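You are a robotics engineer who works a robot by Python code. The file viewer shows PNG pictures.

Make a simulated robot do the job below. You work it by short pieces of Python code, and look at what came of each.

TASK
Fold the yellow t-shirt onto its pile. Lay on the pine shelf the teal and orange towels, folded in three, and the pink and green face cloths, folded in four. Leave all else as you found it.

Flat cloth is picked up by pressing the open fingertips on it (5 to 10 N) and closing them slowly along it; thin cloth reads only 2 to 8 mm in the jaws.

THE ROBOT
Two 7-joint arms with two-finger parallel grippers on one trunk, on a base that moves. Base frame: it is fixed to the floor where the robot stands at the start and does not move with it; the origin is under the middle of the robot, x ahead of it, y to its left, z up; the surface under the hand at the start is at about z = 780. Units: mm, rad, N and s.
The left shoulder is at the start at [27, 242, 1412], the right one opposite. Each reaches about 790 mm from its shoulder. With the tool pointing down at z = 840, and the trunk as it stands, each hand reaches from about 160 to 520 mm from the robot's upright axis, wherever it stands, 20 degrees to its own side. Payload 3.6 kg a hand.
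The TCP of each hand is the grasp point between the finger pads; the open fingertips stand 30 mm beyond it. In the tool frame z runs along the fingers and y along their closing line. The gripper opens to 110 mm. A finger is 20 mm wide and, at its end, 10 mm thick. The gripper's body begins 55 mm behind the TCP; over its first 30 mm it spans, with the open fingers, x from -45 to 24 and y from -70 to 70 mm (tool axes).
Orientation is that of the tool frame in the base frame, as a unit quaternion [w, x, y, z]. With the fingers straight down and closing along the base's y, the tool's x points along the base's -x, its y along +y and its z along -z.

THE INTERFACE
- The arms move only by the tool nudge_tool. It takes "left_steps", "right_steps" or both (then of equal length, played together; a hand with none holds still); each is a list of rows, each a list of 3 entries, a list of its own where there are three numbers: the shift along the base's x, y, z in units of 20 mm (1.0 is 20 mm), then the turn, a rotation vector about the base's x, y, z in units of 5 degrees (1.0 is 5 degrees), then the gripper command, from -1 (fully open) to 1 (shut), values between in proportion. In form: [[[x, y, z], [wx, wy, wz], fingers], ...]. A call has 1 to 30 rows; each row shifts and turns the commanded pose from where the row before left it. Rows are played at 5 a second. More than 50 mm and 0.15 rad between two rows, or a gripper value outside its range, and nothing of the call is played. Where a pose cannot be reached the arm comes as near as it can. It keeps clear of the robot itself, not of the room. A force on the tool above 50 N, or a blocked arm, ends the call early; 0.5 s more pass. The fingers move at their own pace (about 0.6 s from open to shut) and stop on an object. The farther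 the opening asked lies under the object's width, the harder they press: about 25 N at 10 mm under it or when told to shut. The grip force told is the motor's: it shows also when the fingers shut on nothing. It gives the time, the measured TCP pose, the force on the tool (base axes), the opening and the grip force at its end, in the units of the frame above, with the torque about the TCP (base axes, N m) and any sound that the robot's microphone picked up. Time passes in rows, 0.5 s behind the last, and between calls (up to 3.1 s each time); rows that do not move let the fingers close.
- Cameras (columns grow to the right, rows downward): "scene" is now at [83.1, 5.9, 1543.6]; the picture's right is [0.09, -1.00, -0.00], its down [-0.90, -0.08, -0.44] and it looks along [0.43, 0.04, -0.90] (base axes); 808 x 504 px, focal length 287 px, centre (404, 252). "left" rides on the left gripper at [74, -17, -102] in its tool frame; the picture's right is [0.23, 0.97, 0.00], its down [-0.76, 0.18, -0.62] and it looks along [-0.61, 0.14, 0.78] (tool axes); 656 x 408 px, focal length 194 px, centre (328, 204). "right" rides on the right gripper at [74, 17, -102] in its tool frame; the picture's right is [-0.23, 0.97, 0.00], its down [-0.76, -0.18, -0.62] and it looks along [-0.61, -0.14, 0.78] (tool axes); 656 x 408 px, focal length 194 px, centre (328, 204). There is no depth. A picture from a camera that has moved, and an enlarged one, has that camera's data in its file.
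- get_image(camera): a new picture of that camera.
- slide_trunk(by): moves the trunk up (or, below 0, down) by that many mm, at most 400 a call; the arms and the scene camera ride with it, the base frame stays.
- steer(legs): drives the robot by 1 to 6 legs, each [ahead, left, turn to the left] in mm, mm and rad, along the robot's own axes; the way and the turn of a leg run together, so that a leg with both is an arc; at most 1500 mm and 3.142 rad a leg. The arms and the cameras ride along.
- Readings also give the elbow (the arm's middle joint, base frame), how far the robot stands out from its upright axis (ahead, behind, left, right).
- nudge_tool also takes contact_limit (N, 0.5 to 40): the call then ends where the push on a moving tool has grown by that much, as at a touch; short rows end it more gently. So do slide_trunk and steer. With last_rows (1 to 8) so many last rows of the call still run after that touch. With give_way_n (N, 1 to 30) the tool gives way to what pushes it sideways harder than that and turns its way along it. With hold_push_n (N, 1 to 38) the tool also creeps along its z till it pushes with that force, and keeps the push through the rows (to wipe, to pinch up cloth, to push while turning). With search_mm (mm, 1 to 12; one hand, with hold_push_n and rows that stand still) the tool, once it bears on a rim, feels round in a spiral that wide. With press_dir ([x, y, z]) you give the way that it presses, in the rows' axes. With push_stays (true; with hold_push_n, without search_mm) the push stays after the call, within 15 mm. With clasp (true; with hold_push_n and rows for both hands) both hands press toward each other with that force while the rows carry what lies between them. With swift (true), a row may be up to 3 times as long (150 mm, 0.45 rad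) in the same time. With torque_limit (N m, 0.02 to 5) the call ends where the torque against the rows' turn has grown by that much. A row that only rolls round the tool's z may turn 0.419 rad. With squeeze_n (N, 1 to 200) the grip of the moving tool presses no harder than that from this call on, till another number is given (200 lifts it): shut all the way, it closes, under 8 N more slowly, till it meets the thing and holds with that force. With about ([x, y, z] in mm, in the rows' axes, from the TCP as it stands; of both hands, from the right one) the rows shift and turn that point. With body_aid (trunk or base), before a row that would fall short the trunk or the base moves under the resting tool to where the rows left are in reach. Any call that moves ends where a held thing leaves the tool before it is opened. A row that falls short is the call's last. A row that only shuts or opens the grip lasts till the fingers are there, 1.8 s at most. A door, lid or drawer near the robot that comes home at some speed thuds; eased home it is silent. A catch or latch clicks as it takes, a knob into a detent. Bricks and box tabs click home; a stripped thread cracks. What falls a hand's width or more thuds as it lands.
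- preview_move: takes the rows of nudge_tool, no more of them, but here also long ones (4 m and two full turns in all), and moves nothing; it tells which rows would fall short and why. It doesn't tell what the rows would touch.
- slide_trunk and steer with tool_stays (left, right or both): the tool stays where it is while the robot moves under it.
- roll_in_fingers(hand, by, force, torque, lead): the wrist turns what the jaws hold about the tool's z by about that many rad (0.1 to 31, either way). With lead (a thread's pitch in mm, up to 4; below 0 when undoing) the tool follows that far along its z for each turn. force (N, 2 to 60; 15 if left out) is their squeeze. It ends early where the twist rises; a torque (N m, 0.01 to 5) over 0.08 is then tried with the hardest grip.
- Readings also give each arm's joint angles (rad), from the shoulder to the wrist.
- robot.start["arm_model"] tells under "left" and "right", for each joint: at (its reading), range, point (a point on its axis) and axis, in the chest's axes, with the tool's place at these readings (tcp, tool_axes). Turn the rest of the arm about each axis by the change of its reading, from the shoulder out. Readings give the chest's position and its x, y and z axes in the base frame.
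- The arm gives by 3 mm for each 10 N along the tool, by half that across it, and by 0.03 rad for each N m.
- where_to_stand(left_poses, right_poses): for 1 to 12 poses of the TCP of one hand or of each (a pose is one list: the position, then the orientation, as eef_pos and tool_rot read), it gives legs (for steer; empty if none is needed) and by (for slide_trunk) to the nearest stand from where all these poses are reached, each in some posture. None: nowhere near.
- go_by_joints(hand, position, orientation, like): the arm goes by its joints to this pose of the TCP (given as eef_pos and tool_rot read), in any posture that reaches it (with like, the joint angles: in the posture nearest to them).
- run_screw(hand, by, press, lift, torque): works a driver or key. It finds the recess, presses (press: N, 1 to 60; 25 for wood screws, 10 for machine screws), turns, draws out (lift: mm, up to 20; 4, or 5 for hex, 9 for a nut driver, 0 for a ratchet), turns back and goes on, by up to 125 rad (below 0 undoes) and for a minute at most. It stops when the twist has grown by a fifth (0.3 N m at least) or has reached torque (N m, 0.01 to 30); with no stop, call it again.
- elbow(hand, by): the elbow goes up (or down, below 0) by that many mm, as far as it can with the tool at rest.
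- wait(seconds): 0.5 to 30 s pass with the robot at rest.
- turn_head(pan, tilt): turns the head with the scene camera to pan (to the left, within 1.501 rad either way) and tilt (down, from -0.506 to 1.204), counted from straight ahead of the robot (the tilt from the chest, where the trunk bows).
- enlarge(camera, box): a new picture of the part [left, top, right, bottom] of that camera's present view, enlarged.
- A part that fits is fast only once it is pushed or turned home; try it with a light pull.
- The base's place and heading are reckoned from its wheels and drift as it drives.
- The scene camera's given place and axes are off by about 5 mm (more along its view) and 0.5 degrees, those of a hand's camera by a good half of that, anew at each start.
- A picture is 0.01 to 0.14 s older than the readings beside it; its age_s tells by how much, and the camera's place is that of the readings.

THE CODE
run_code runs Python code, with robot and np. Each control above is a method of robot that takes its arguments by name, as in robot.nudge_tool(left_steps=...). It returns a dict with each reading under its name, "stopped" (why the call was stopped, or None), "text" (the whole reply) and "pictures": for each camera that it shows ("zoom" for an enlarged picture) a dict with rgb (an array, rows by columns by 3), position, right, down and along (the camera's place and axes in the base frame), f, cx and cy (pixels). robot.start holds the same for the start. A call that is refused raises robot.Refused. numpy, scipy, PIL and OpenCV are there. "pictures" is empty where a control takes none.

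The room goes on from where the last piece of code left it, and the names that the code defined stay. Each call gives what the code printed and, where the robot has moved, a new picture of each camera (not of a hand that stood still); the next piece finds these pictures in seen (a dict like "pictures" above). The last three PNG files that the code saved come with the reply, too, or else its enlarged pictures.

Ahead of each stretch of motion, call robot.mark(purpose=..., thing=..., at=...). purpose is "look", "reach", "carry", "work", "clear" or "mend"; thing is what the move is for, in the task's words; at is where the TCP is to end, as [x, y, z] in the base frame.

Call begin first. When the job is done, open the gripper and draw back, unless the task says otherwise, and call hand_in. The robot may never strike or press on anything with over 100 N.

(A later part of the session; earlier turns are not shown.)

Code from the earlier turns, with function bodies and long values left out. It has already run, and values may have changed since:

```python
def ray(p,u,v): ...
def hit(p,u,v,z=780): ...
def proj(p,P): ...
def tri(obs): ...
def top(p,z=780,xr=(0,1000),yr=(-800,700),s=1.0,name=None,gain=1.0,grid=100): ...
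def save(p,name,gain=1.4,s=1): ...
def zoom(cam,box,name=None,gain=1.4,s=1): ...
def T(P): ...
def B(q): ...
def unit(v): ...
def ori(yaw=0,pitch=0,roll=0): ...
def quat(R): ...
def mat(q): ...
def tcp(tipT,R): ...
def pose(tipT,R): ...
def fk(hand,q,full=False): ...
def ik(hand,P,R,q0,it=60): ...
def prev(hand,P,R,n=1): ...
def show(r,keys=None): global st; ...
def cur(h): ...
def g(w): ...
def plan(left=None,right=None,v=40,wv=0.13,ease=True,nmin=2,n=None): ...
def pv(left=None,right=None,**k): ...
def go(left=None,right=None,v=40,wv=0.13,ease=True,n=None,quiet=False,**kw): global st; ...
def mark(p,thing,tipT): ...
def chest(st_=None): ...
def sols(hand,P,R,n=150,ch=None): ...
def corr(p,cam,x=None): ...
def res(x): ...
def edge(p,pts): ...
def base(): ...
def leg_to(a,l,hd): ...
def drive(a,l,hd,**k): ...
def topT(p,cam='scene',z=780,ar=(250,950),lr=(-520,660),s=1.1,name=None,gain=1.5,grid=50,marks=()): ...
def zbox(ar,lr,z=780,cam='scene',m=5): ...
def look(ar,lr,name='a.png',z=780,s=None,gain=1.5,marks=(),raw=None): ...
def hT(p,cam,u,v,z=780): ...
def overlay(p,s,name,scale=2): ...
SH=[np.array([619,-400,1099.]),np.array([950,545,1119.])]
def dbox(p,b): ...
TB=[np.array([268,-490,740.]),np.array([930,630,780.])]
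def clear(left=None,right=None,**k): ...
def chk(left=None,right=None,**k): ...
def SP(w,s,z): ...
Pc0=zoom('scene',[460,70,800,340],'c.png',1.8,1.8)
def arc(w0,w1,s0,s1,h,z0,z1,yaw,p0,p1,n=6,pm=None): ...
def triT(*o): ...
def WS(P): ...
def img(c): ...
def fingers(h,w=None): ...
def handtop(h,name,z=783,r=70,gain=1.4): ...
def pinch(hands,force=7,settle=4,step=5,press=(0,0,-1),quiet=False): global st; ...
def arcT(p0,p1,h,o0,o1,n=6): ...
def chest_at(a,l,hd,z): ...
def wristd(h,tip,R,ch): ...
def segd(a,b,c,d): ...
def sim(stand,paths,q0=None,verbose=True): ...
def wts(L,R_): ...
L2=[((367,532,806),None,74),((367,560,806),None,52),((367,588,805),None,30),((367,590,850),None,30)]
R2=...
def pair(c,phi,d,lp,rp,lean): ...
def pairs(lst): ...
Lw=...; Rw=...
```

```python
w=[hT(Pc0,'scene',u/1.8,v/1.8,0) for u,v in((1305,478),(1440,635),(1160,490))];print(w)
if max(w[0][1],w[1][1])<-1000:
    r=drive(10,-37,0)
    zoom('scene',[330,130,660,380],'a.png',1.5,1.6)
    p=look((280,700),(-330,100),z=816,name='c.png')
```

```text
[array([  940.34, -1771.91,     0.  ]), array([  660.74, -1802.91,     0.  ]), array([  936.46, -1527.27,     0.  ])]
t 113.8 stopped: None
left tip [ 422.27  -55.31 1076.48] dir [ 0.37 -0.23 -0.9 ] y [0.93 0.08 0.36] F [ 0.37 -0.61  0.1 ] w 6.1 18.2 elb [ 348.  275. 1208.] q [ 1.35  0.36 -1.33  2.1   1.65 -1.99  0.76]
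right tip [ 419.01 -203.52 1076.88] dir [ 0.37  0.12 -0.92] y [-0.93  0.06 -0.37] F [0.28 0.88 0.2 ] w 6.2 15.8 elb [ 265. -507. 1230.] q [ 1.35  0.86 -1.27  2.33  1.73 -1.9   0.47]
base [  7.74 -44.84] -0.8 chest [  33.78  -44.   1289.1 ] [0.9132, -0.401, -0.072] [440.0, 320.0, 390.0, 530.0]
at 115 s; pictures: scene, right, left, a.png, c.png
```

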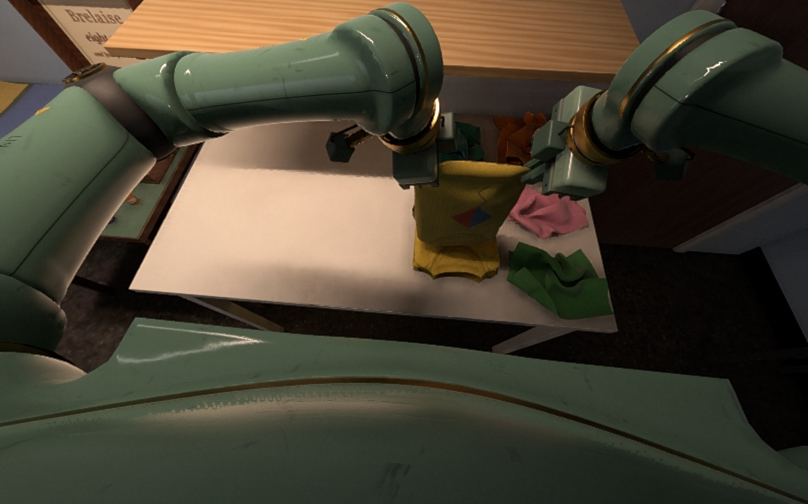

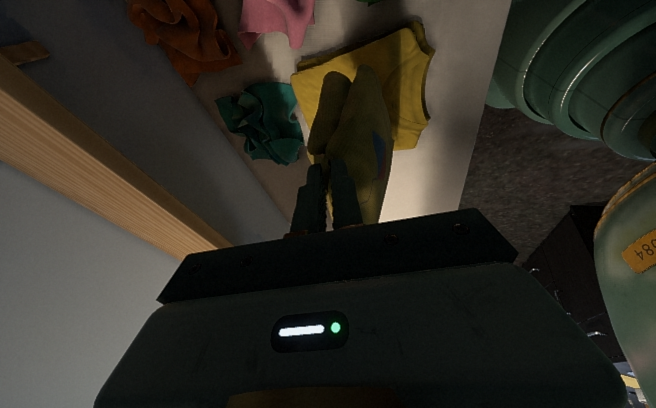

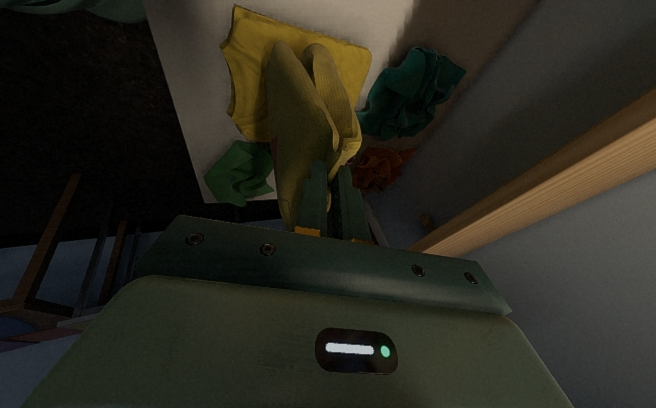

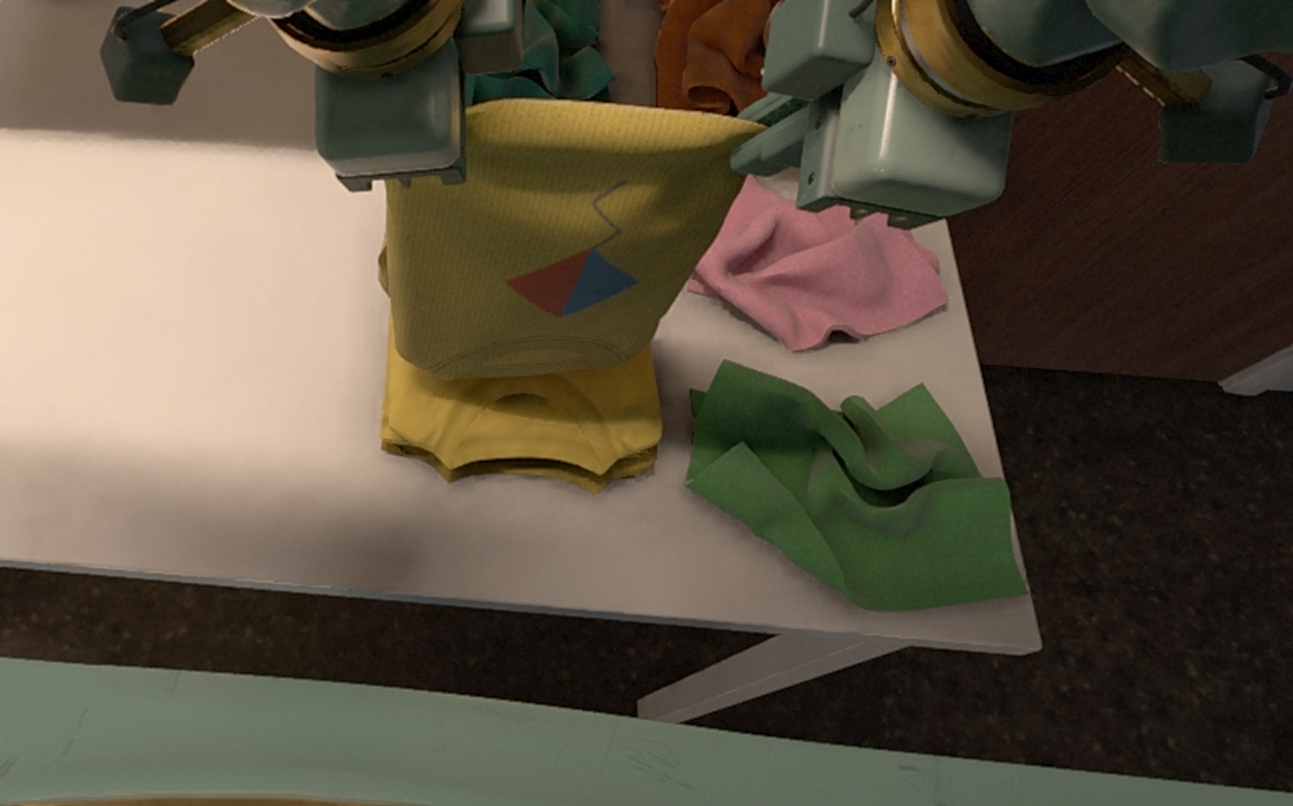

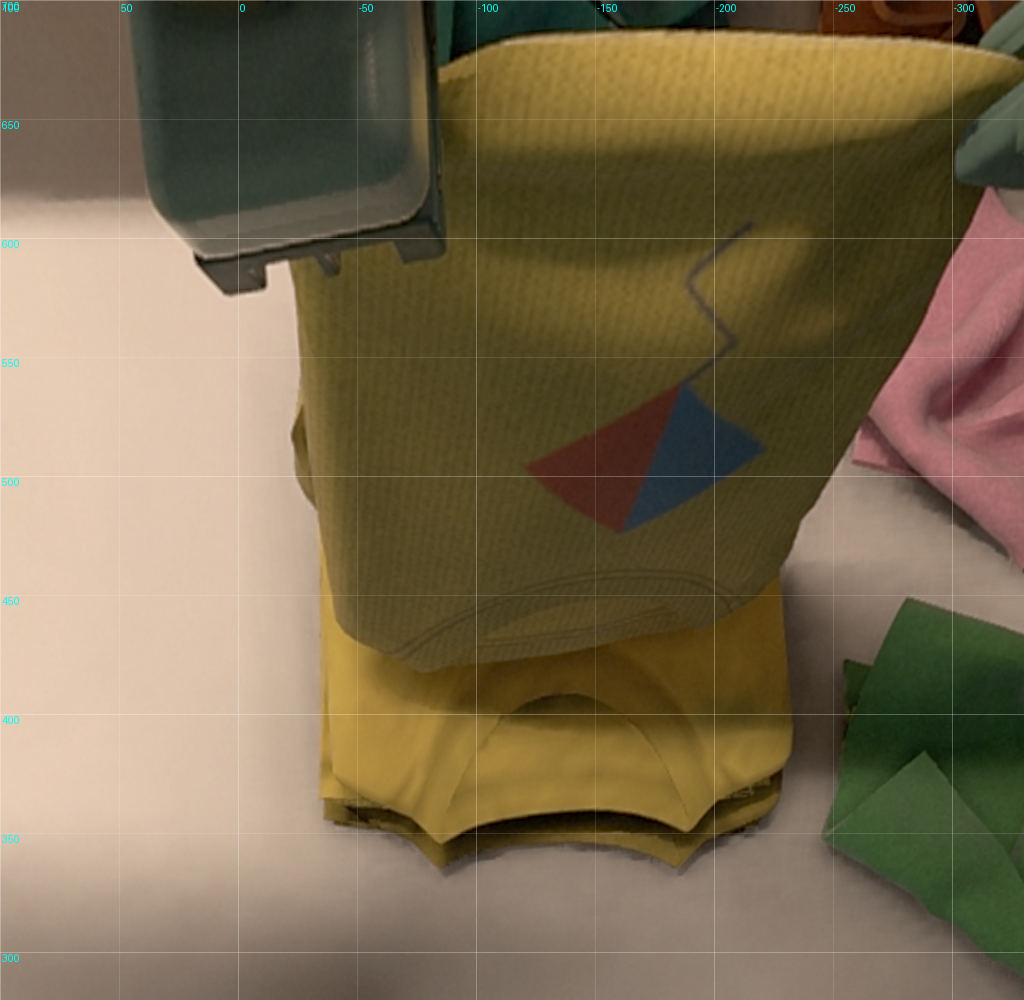

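```python
def setdrift(da,dl):
    global SH,TB
    d=np.array([da,dl,0]);SH=[np.array([619,-400,1099.])+d,np.array([950,545,1119.])+d];TB=[np.array([268,-490,740.])+d,np.array([930,630,780.])+d]
setdrift(-8,-19)
S=seen
print(hT(S['scene'],'scene',129,288),hT(S['scene'],'scene',617,331))
for a_,b_ in(((279,42),(363,65)),((317,45),(335,72))):
    for h,uv in(('left',a_),('right',b_)):
        print(h,[hT(S[h],h,*uv,z).round() for z in(820,850,880)])
Lw,Rw=pairs([((372,-134,1072),-89,148,14,8,20),((345,-135,1045),-89,148,14,8,20),((385,-135,1005),-89,148,15,8,20),((460,-135,950),-89,148,16,8,20),((530,-135,885),-89,148,18,8,18),((572,-134,838),-89,148,18,8,14)])
chk(Lw,Rw,v=26)
```

```text
[266.78 618.12 780.  ] [ 265.39 -489.27  780.  ]
left [array([430., -55., 820.]), array([424., -47., 850.]), array([418., -39., 880.])]
right [array([ 446., -211.,  820.]), array([ 438., -217.,  850.]), array([ 430., -224.,  880.])]
left [array([486., -46., 820.]), array([475., -38., 850.]), array([465., -31., 880.])]
right [array([ 495., -211.,  820.]), array([ 483., -218.,  850.]), array([ 472., -225.,  880.])]
left {'wrist_sh': 53, 'ikerr': 0} q [ 1.03  0.11 -1.32  0.98  1.29 -1.15 -0.34]
right {'wrist_sh': 45, 'arm_sh': 53, 'ikerr': -15} q [ 1.02  0.45 -1.29  1.19  1.36 -1.27 -0.49]
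17 rows; right hand would fall short: row 4 (row 4: joint 4 at its end (1 is at the shoulder); short by 26.0 mm and 0.0 rad; another posture of the arm reaches the last pose; with body_aid the robot looks for a place from which the rows are in reach)
at 115 s; pictures: scene
```

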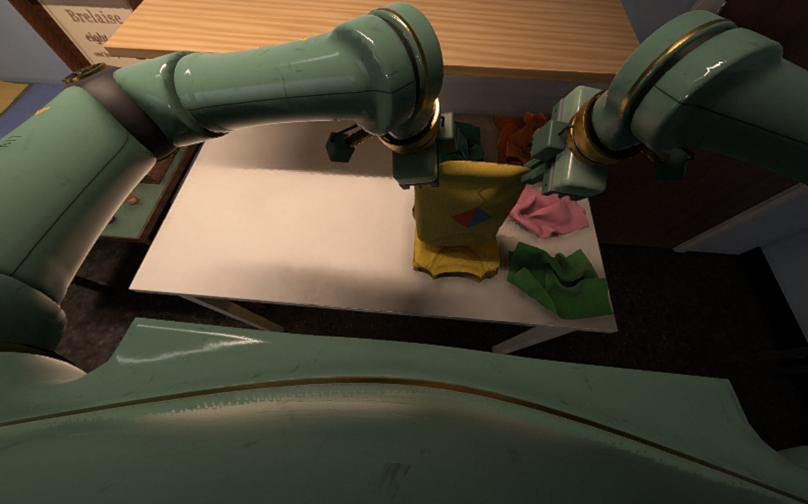

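```python
Lw,Rw=pairs([((375,-134,1080),-89,148,14,8,12),((338,-135,1066),-89,148,14,8,3),((345,-135,1046),-89,148,14,8,2),((390,-135,1034),-89,148,14,8,4),((450,-135,1003),-89,148,15,8,8),((510,-135,945),-89,148,16,8,14),((556,-135,882),-89,148,18,8,18),((578,-134,838),-89,148,18,8,16)])
if chk(Lw,Rw,v=24):
    r=go(Lw,Rw,v=24)
    zoom('scene',[330,130,660,380],'a.png',1.5,1.6)
    p=look((280,700),(-330,100),z=830,name='c.png')
```

```text
left {'wrist_sh': 55, 'body_sh': 53, 'ikerr': 0} q [ 0.97  0.09 -1.19  0.99  1.17 -1.18 -0.36]
right {'wrist_sh': 47, 'arm_sh': 55, 'body_sh': 52, 'ikerr': 0} q [ 0.98  0.44 -1.21  1.2   1.28 -1.28 -0.5 ]
20 rows; every row is in reach
t 119.1 stopped: None
left tip [575.96 -60.78 838.99] dir [ 0.28 -0.29 -0.91] y [0.96 0.1  0.26] F [-0.   -0.76  2.3 ] w 6.1 18.3 elb [ 308.  198. 1102.] q [ 0.98  0.1  -1.21  0.99  1.18 -1.17 -0.35]
right tip [ 578.43 -207.73  838.98] dir [ 0.28  0.14 -0.95] y [-0.96  0.02 -0.28] F [0.13 0.71 2.9 ] w 6.2 15.5 elb [ 286. -399. 1116.] q [ 0.98  0.45 -1.23  1.21  1.28 -1.27 -0.49]
base [  7.74 -44.84] -0.8 chest [  33.25  -44.55 1289.  ] [0.9132, -0.4011, -0.0715] [600.0, 320.0, 320.0, 430.0]
   left joints allow a turn about the tool's z of : [2.618, -3.665]
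   right joints allow a turn about the tool's z of : [3.665, -2.443]
at 122 s; pictures: scene, right, left, a.png, c.png
```

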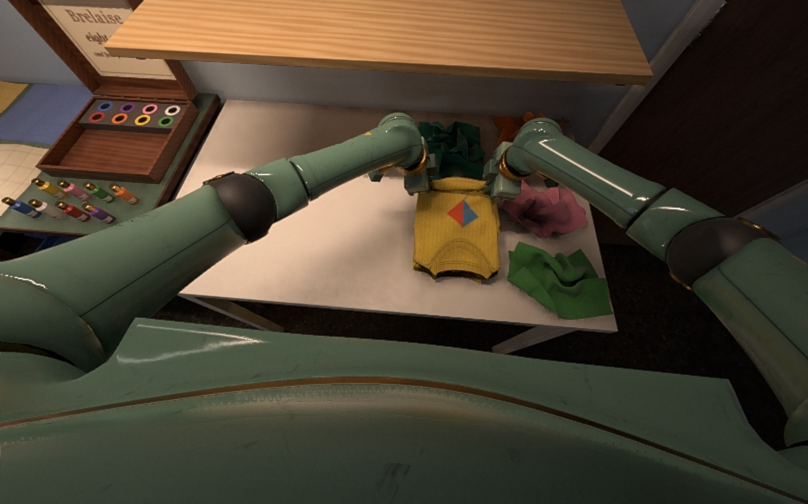

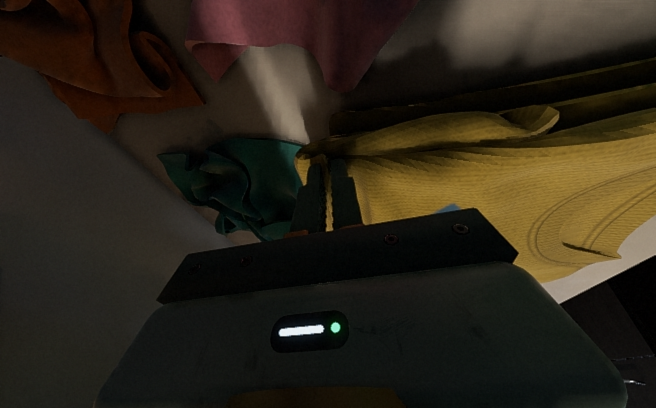

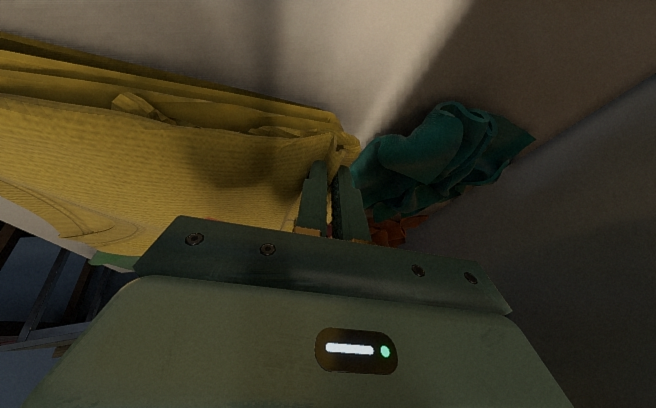

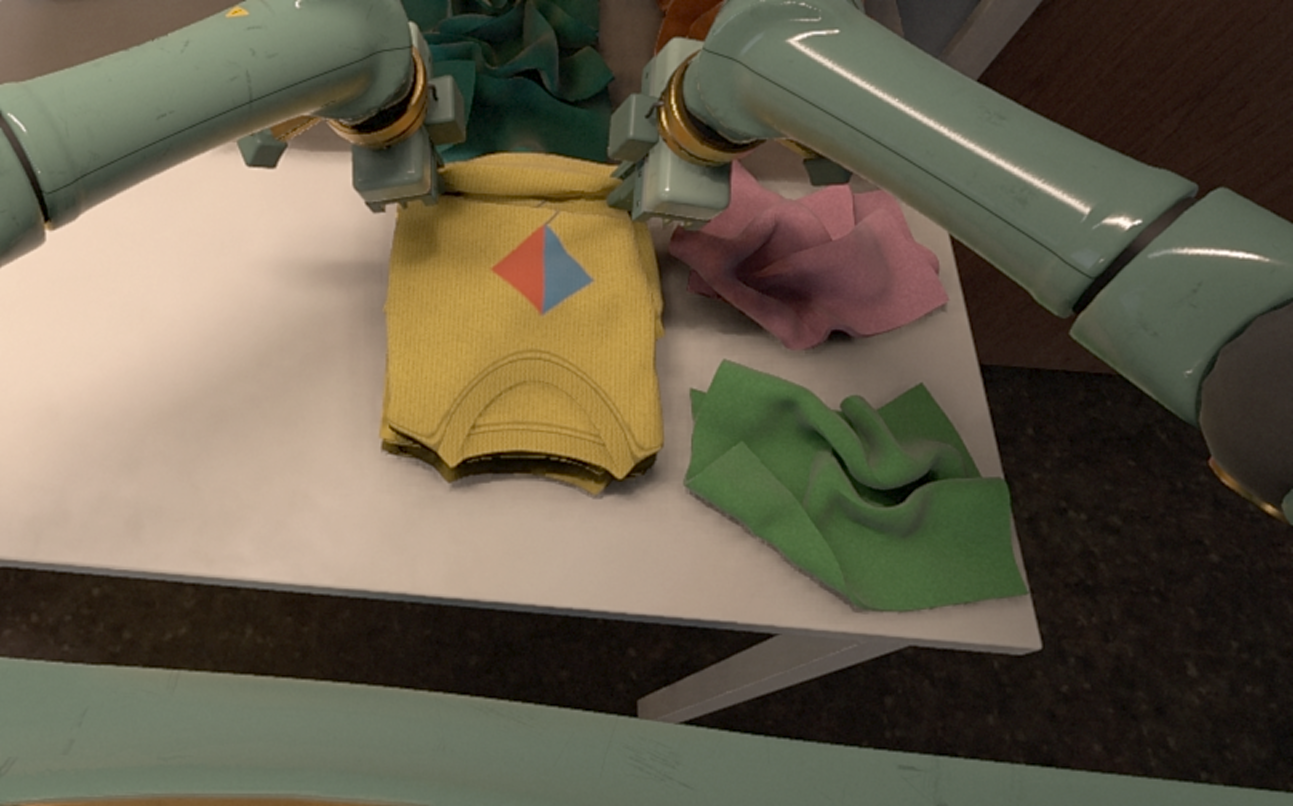

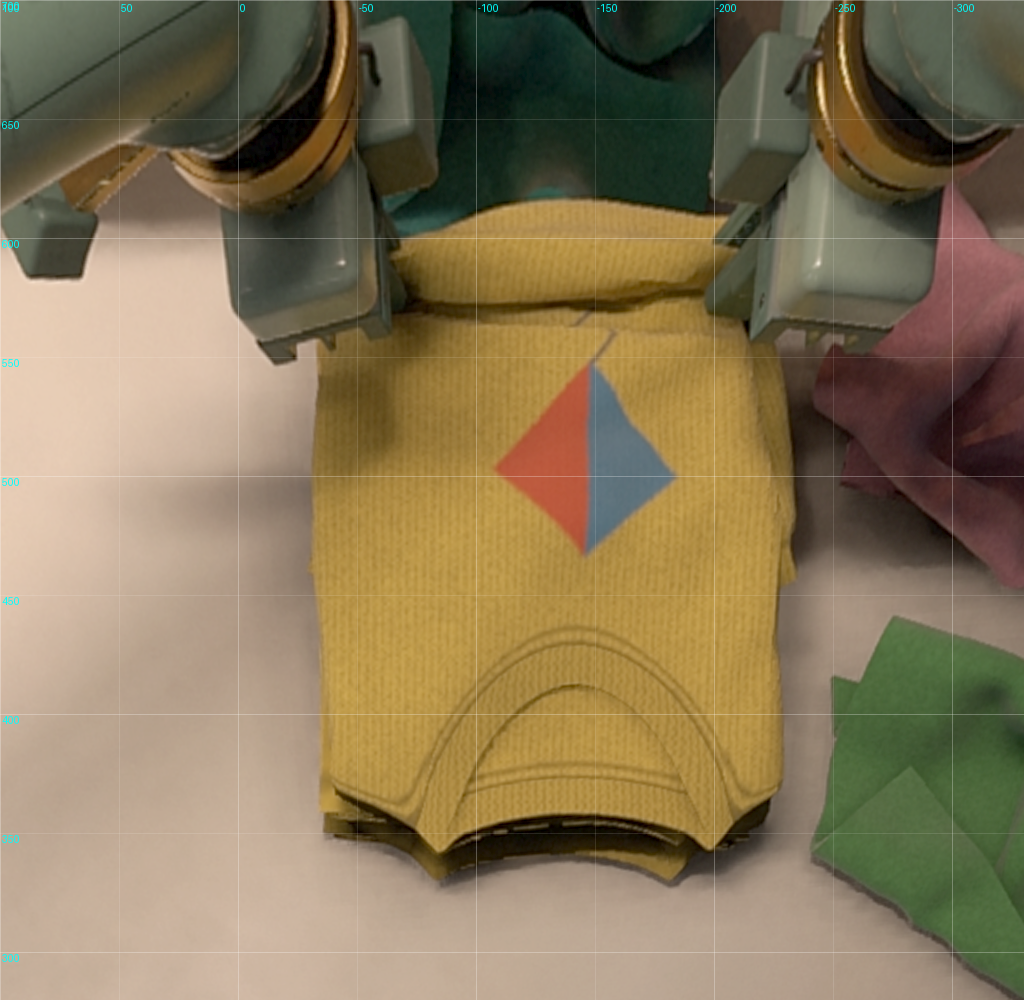

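```python
ra=zoom('right',[280,50,656,290],'a.png',2.2,2)
la=zoom('left',[0,20,380,260],'b.png',2.2,2)
print(hT(ra,'right',960/2,225/2,820),hT(seen['right'],'right',555,112,820),hT(seen['left'],'left',115,100,820))
```

```text
[ 443.64 -223.83  820.  ] [ 443.6  -226.23  820.  ] [457.67 -42.16 820.  ]
at 128 s; pictures: a.png, b.png
```

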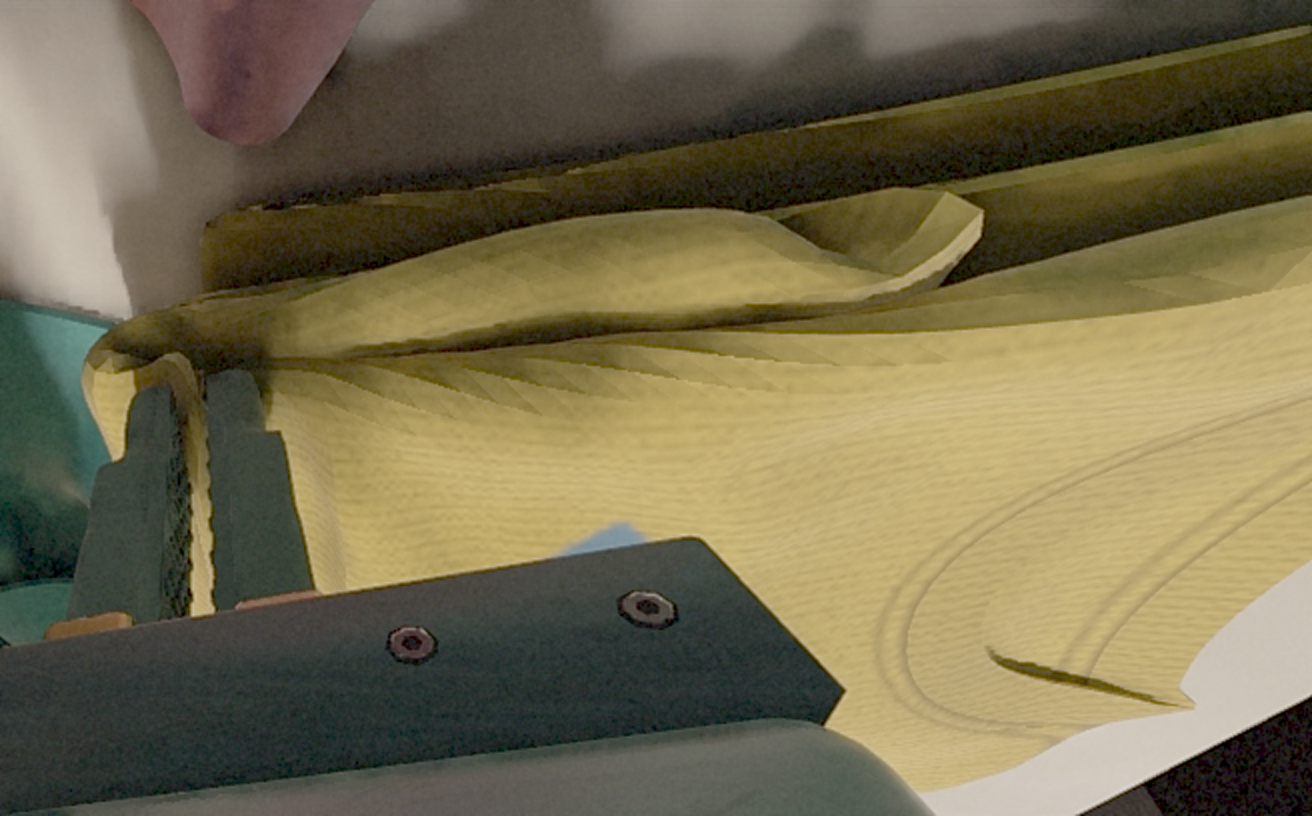

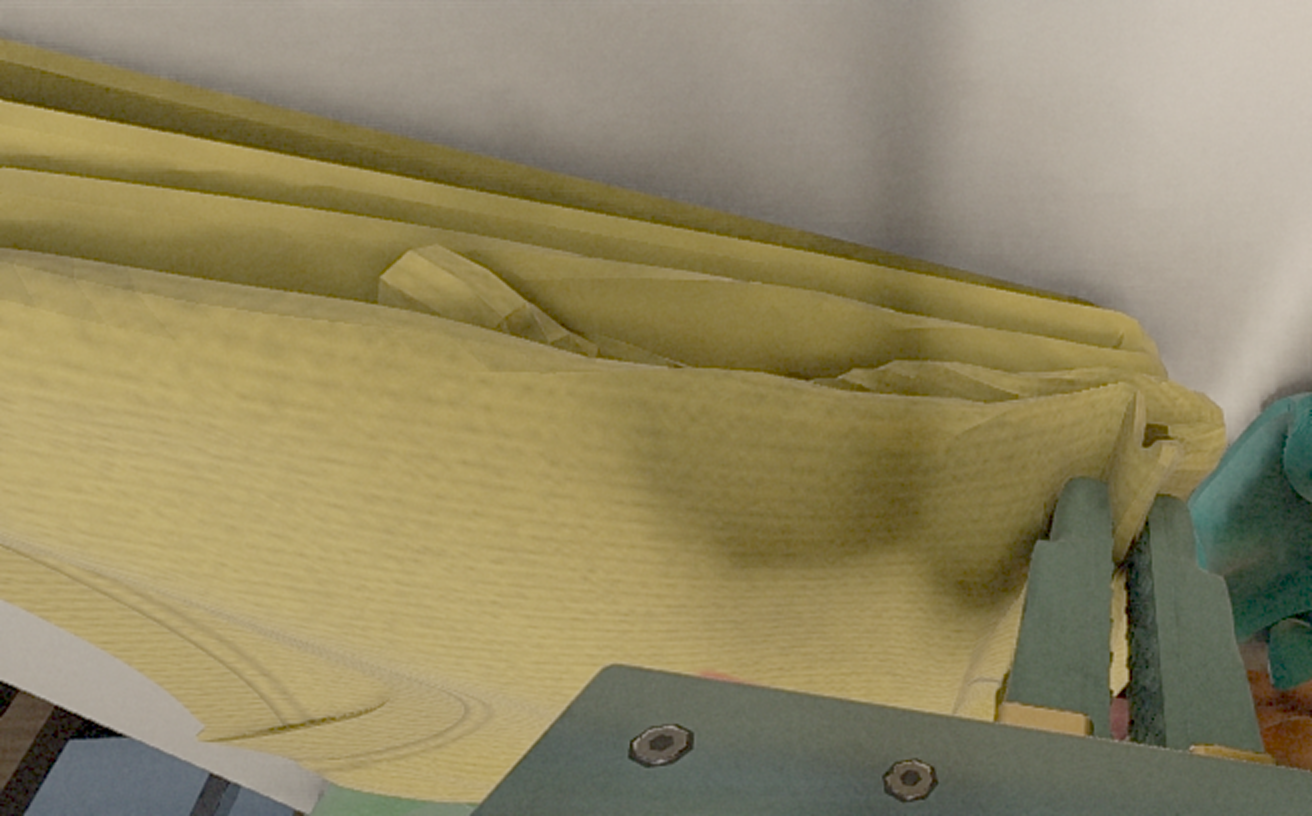

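```python
Lw,Rw=pairs([((555,-134,890),-89,148,18,8,18),((505,-135,965),-89,148,16,8,14),((440,-135,1045),-89,148,15,8,7),((370,-135,1090),-89,148,14,8,0),((290,-135,1085),-89,148,14,8,-4)])
if chk(Lw,Rw,v=32):
    mark('mend','yellow t-shirt',(290,-135,1085));r=go(Lw,Rw,v=32)
    ra=zoom('right',[230,0,450,200],'a.png',2.2,2)
    la=zoom('left',[200,0,420,200],'b.png',2.2,2)
```

```text
left {'wrist_sh': 56, 'body_sh': 50, 'ikerr': 0} q [ 1.4   0.33 -1.31  2.21  2.12 -1.95  0.93]
right {'wrist_sh': 49, 'arm_sh': 57, 'body_sh': 48, 'ikerr': 0} q [ 1.46  0.92 -1.32  2.44  2.3  -1.94  0.54]
15 rows; every row is in reach
t 135.5 stopped: None
left tip [ 288.84  -61.15 1084.26] dir [-0.06 -0.24 -0.97] y [ 1.    0.   -0.07] F [ 0.35 -0.83  0.2 ] w 6.0 17.7 elb [ 355.  268. 1225.] q [ 1.41  0.33 -1.33  2.22  2.11 -1.93  0.92]
right tip [ 292.11 -209.65 1084.34] dir [-0.07  0.13 -0.99] y [-1.   -0.02  0.07] F [0.23 0.75 0.3 ] w 6.2 15.2 elb [ 257. -521. 1260.] q [ 1.48  0.92 -1.33  2.44  2.3  -1.93  0.54]
base [  7.74 -44.84] -0.8 chest [  33.83  -44.63 1288.5 ] [0.9132, -0.401, -0.0721] [410.0, 320.0, 380.0, 540.0]
   left joints allow a turn about the tool's z of : [4.363, -3.316]
   right joints allow a turn about the tool's z of : [3.142, -4.189]
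at 137 s; pictures: scene, right, left, a.png, b.png
```

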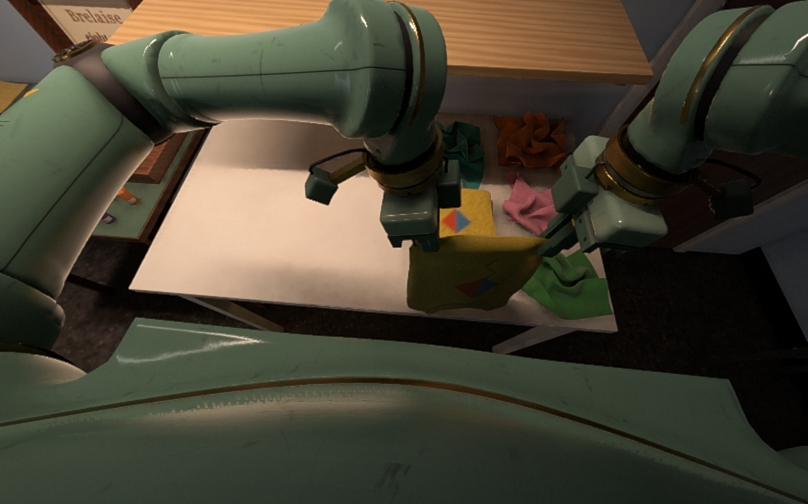

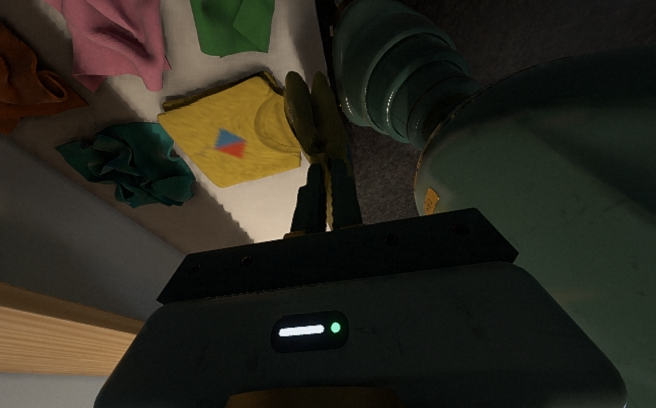

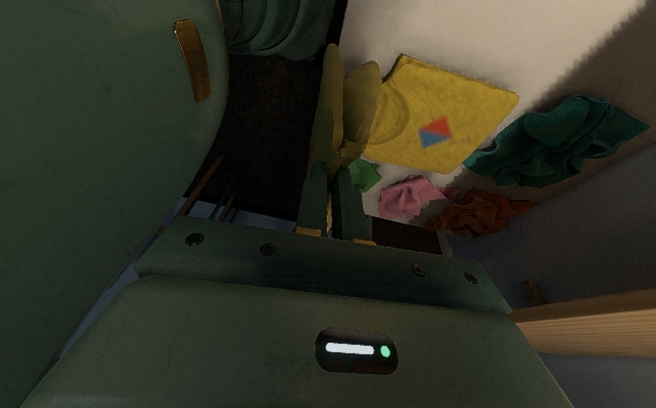

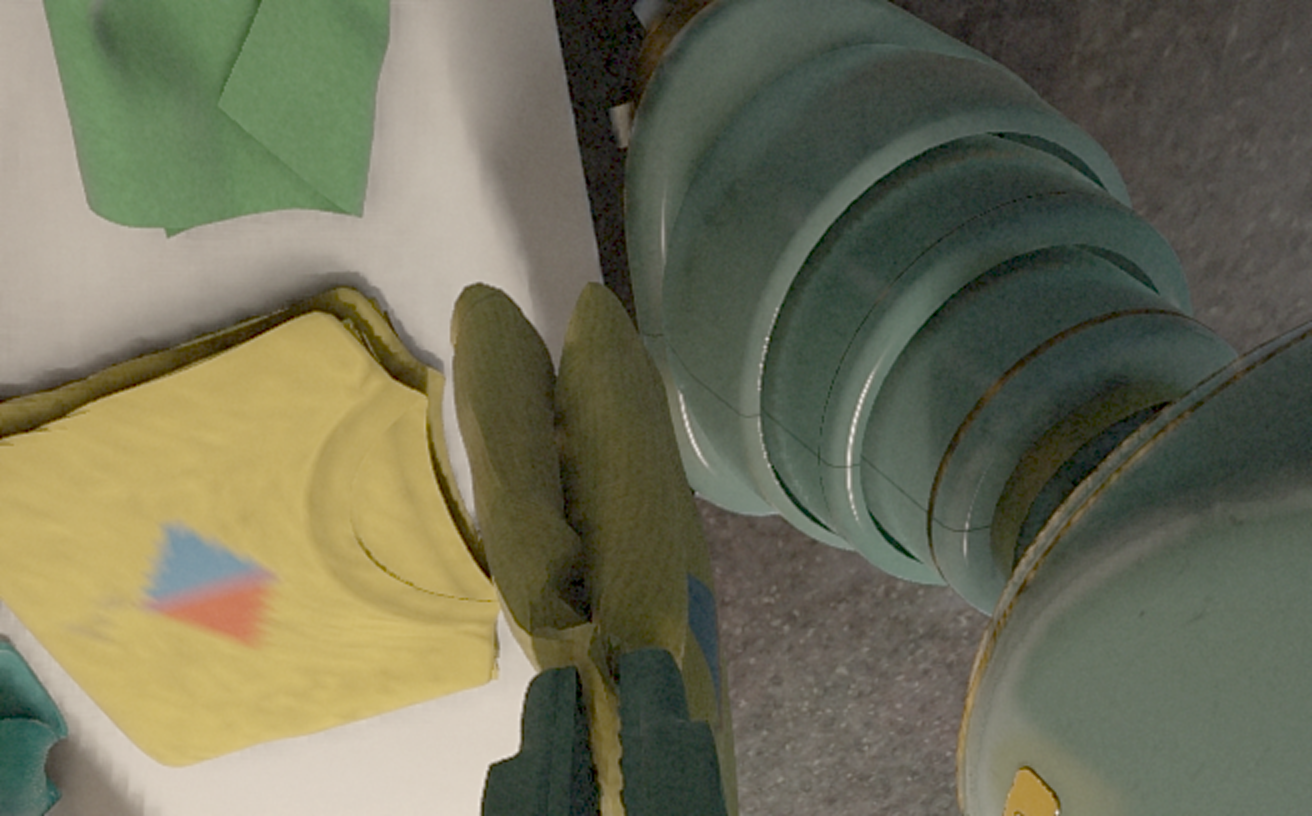

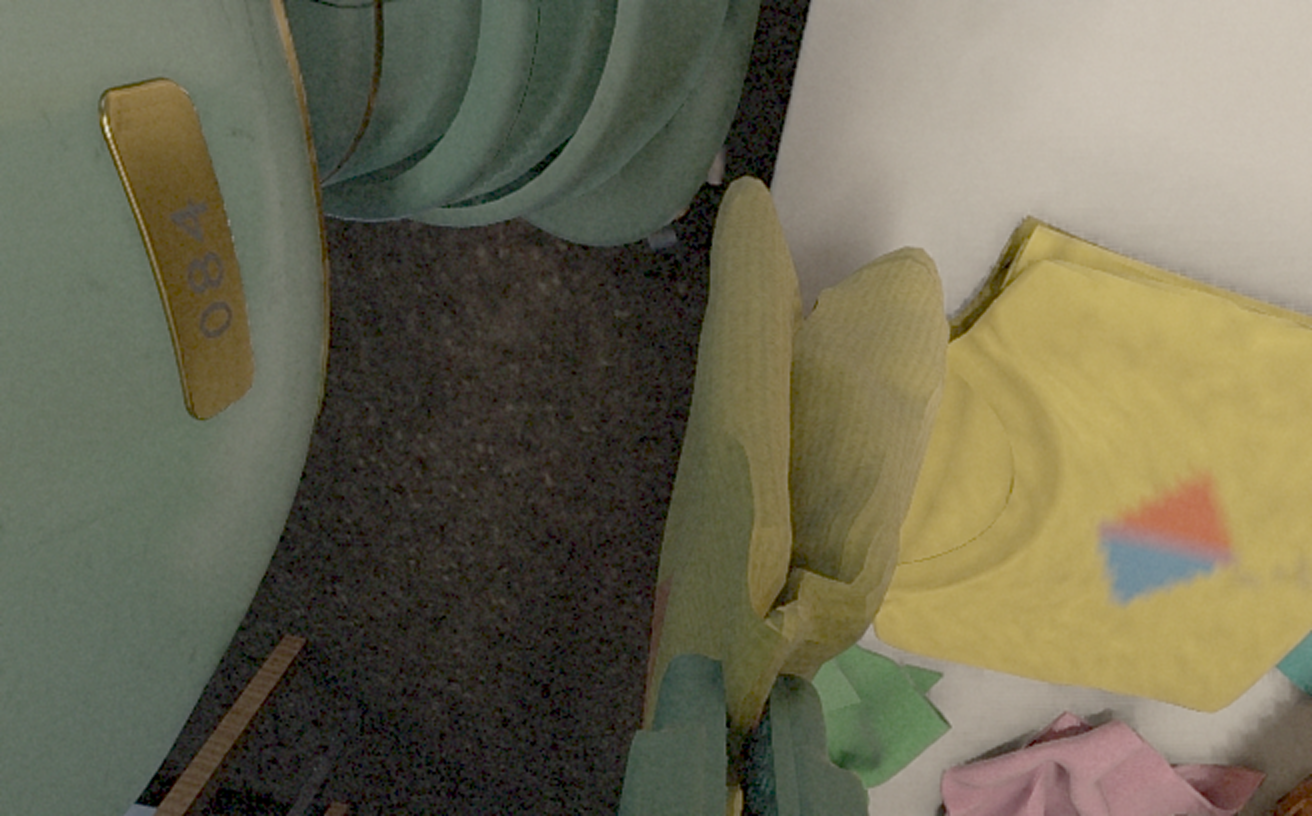

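```python
Lw,Rw=pairs([((300,-135,1040),-89,148,14,8,-3),((335,-135,1012),-89,148,14,8,0),((395,-135,998),-89,148,14,8,3),((455,-135,992),-89,148,15,8,7),((510,-135,963),-89,148,16,8,13),((556,-135,912),-89,148,18,8,18),((578,-134,870),-89,148,18,8,18),((582,-134,845),-89,148,18,8,16)])
if chk(Lw,Rw,v=22):
    mark('carry','yellow t-shirt',(582,-134,845));r=go(Lw,Rw,v=22)
    ra=zoom('right',[280,50,656,290],'a.png',2.2,2)
    la=zoom('left',[0,20,380,260],'b.png',2.2,2)
    p=look((280,700),(-330,100),z=832,name='c.png')
```

```text
left {'wrist_sh': 47, 'arm_sh': 55, 'body_sh': 40, 'ikerr': 0} q [ 0.98  0.09 -1.18  0.99  1.18 -1.2  -0.36]
right {'wrist_sh': 40, 'arm_sh': 48, 'body_sh': 38, 'ikerr': 0} q [ 0.99  0.44 -1.21  1.19  1.3  -1.3  -0.5 ]
20 rows; every row is in reach
t 141.6 stopped: None
left tip [580.97 -60.28 844.47] dir [ 0.28 -0.29 -0.91] y [0.96 0.1  0.26] F [ 0.27 -0.64  1.3 ] w 6.0 17.6 elb [ 310.  196. 1105.] q [ 0.98  0.09 -1.19  0.98  1.19 -1.19 -0.36]
right tip [ 583.32 -207.69  845.16] dir [ 0.27  0.14 -0.95] y [-0.96  0.03 -0.27] F [0.23 0.75 1.6 ] w 6.2 15.4 elb [ 289. -398. 1118.] q [ 0.99  0.44 -1.22  1.19  1.31 -1.29 -0.5 ]
base [  7.74 -44.84] -0.8 chest [  33.6   -44.62 1288.8 ] [0.9133, -0.401, -0.0718] [610.0, 320.0, 320.0, 430.0]
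   left joints allow a turn about the tool's z of : [2.618, -3.665]
   right joints allow a turn about the tool's z of : [3.665, -2.443]
at 142 s; pictures: scene, right, left, a.png, b.png, c.png
```

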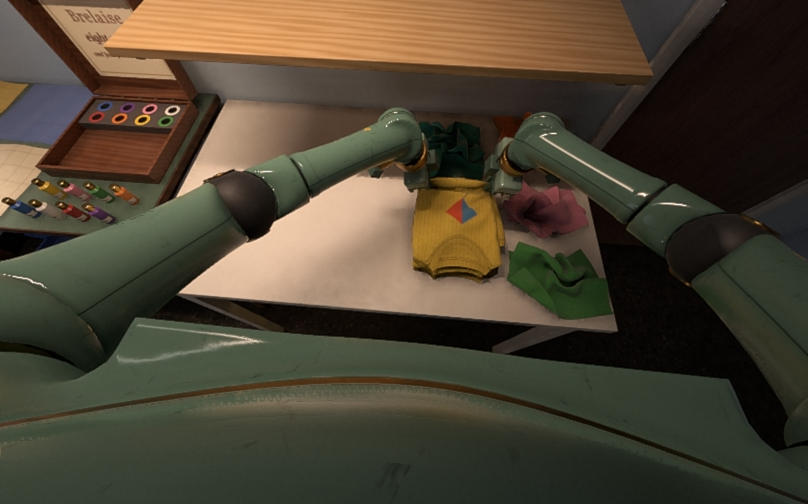

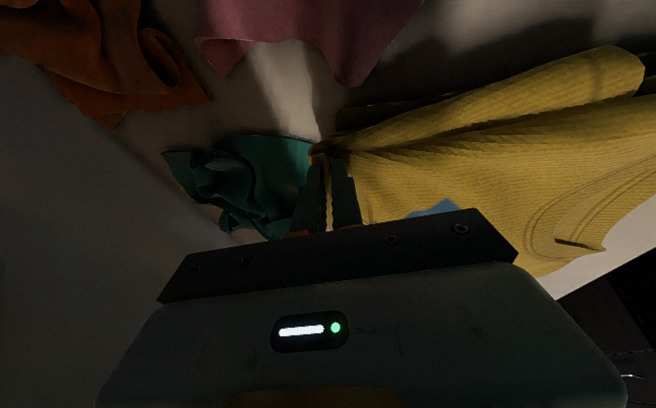

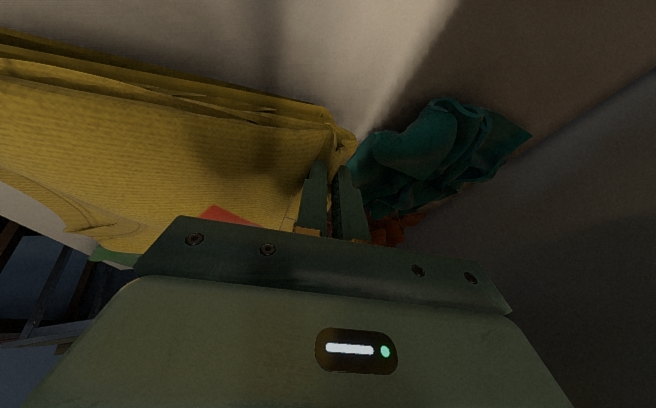

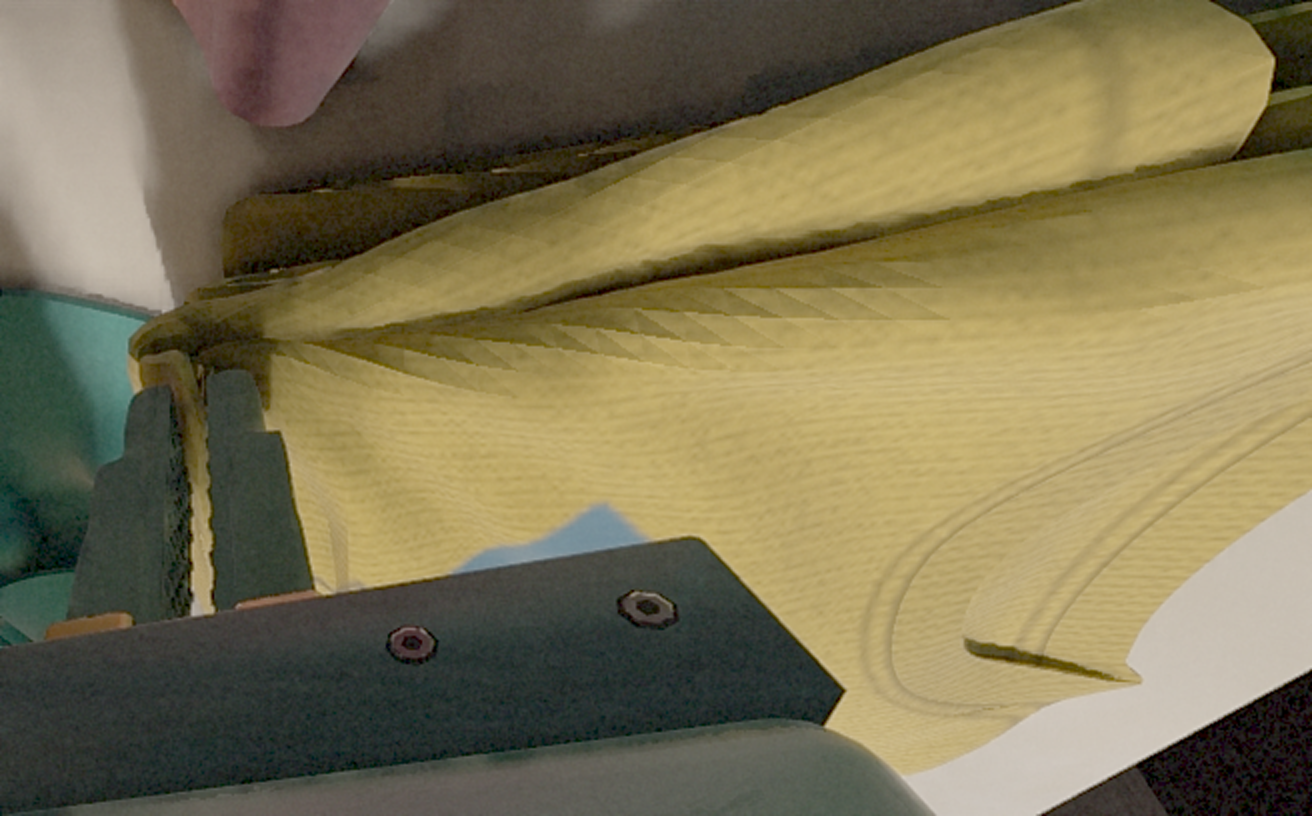

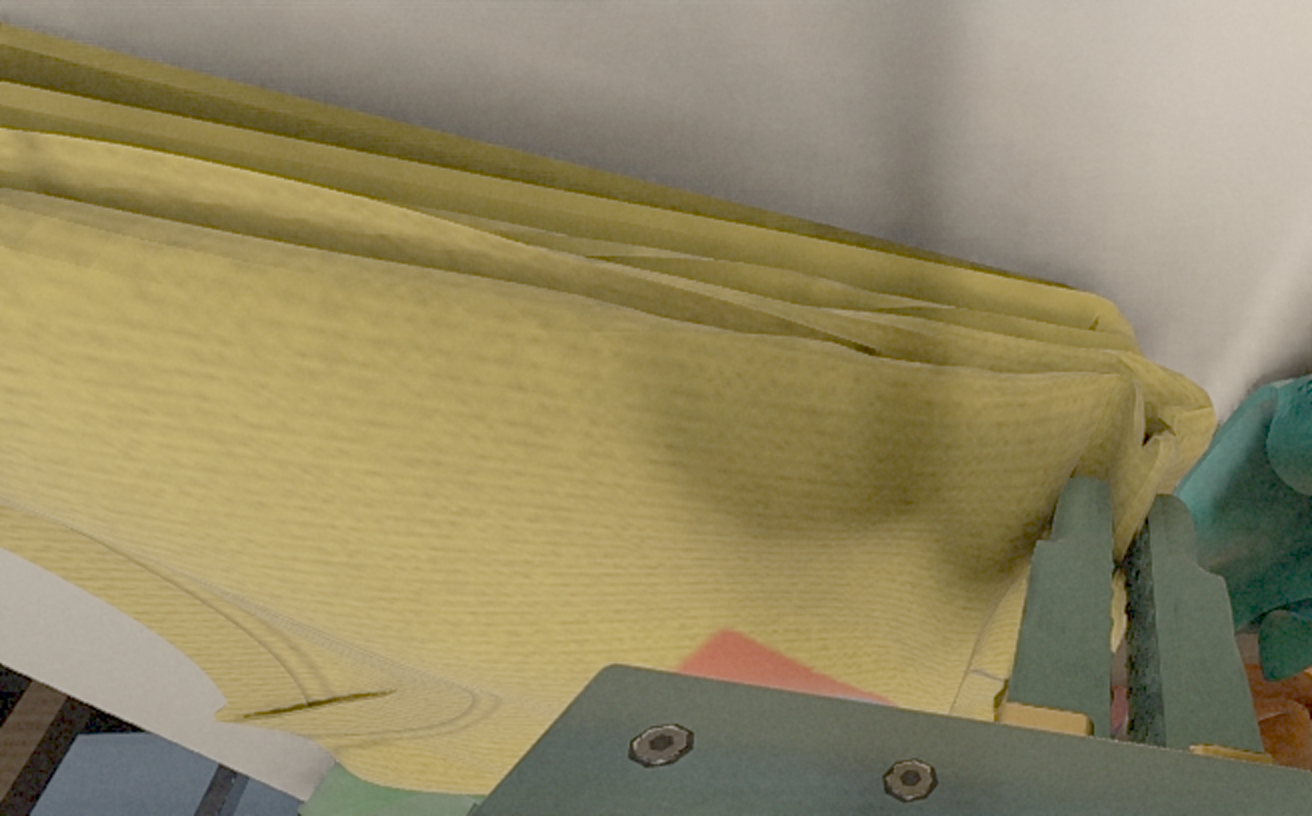

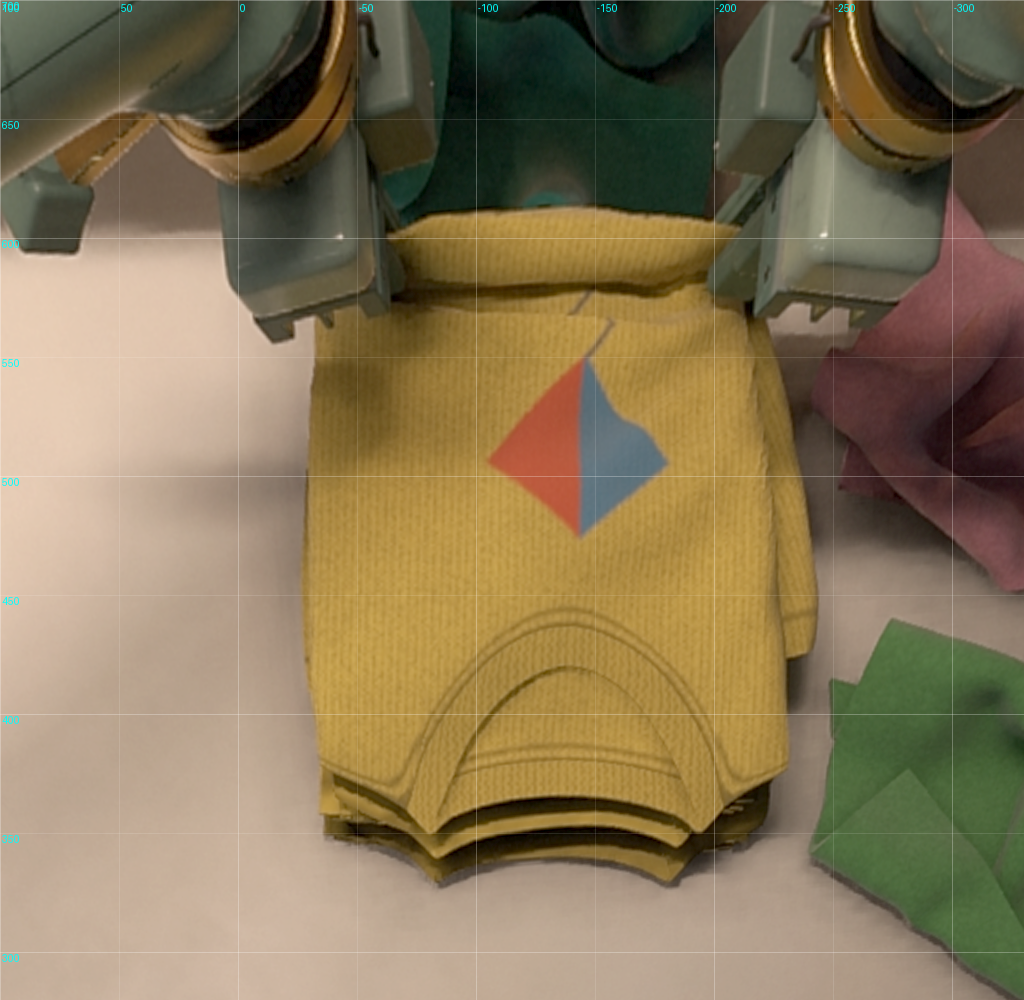

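```python
def setw(wp,w): return [(p,R,w) for p,R,_ in wp]
mark('clear','yellow t-shirt',(500,-134,920))
Lw,Rw=pairs([((592,-134,849),-89,148,18,8,17)])
r=go(setw(Lw,30),setw(Rw,30),n=2,quiet=True)
Lw,Rw=pairs([((612,-134,850),-89,150,18,8,20),((606,-134,880),-89,170,18,10,28),((520,-134,915),-89,330,18,14,28)])
if chk(Lw,Rw,v=26):
    r=go(Lw,Rw,v=26)
    p=look((280,700),(-330,100),z=836,name='c.png',raw='a.png')
```

```text
left {'wrist_sh': 35, 'arm_sh': 43, 'body_sh': 44, 'ikerr': 0} q [ 0.87  0.56 -1.2   1.81  0.98 -1.37  0.09]
right {'wrist_sh': 27, 'arm_sh': 35, 'body_sh': 42, 'ikerr': 0} q [ 0.85  0.95 -1.13  1.8   1.19 -1.1  -0.38]
9 rows; every row is in reach
t 144.8 stopped: None
left tip [517.03  30.49 915.15] dir [ 0.48 -0.26 -0.84] y [0.88 0.16 0.45] F [ 0.17 -0.15  0.5 ] w 30.0 0.0 elb [ 262.  336. 1097.] q [ 0.85  0.55 -1.18  1.81  0.97 -1.4   0.09]
right tip [ 521.93 -299.16  914.65] dir [ 0.47  0.21 -0.86] y [-0.88  0.1  -0.46] F [ 0.13 -0.05  0.6 ] w 30.2 0.0 elb [ 197. -527. 1151.] q [ 0.84  0.95 -1.12  1.81  1.17 -1.11 -0.37]
base [  7.74 -44.84] -0.8 chest [  33.74  -44.67 1288.8 ] [0.9132, -0.401, -0.0719] [540.0, 320.0, 450.0, 560.0]
   left joints allow a turn about the tool's z of : [4.014, -3.665]
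   right joints allow a turn about the tool's z of : [4.014, -2.793]
at 145 s; pictures: scene, right, left, a.png, c.png
```

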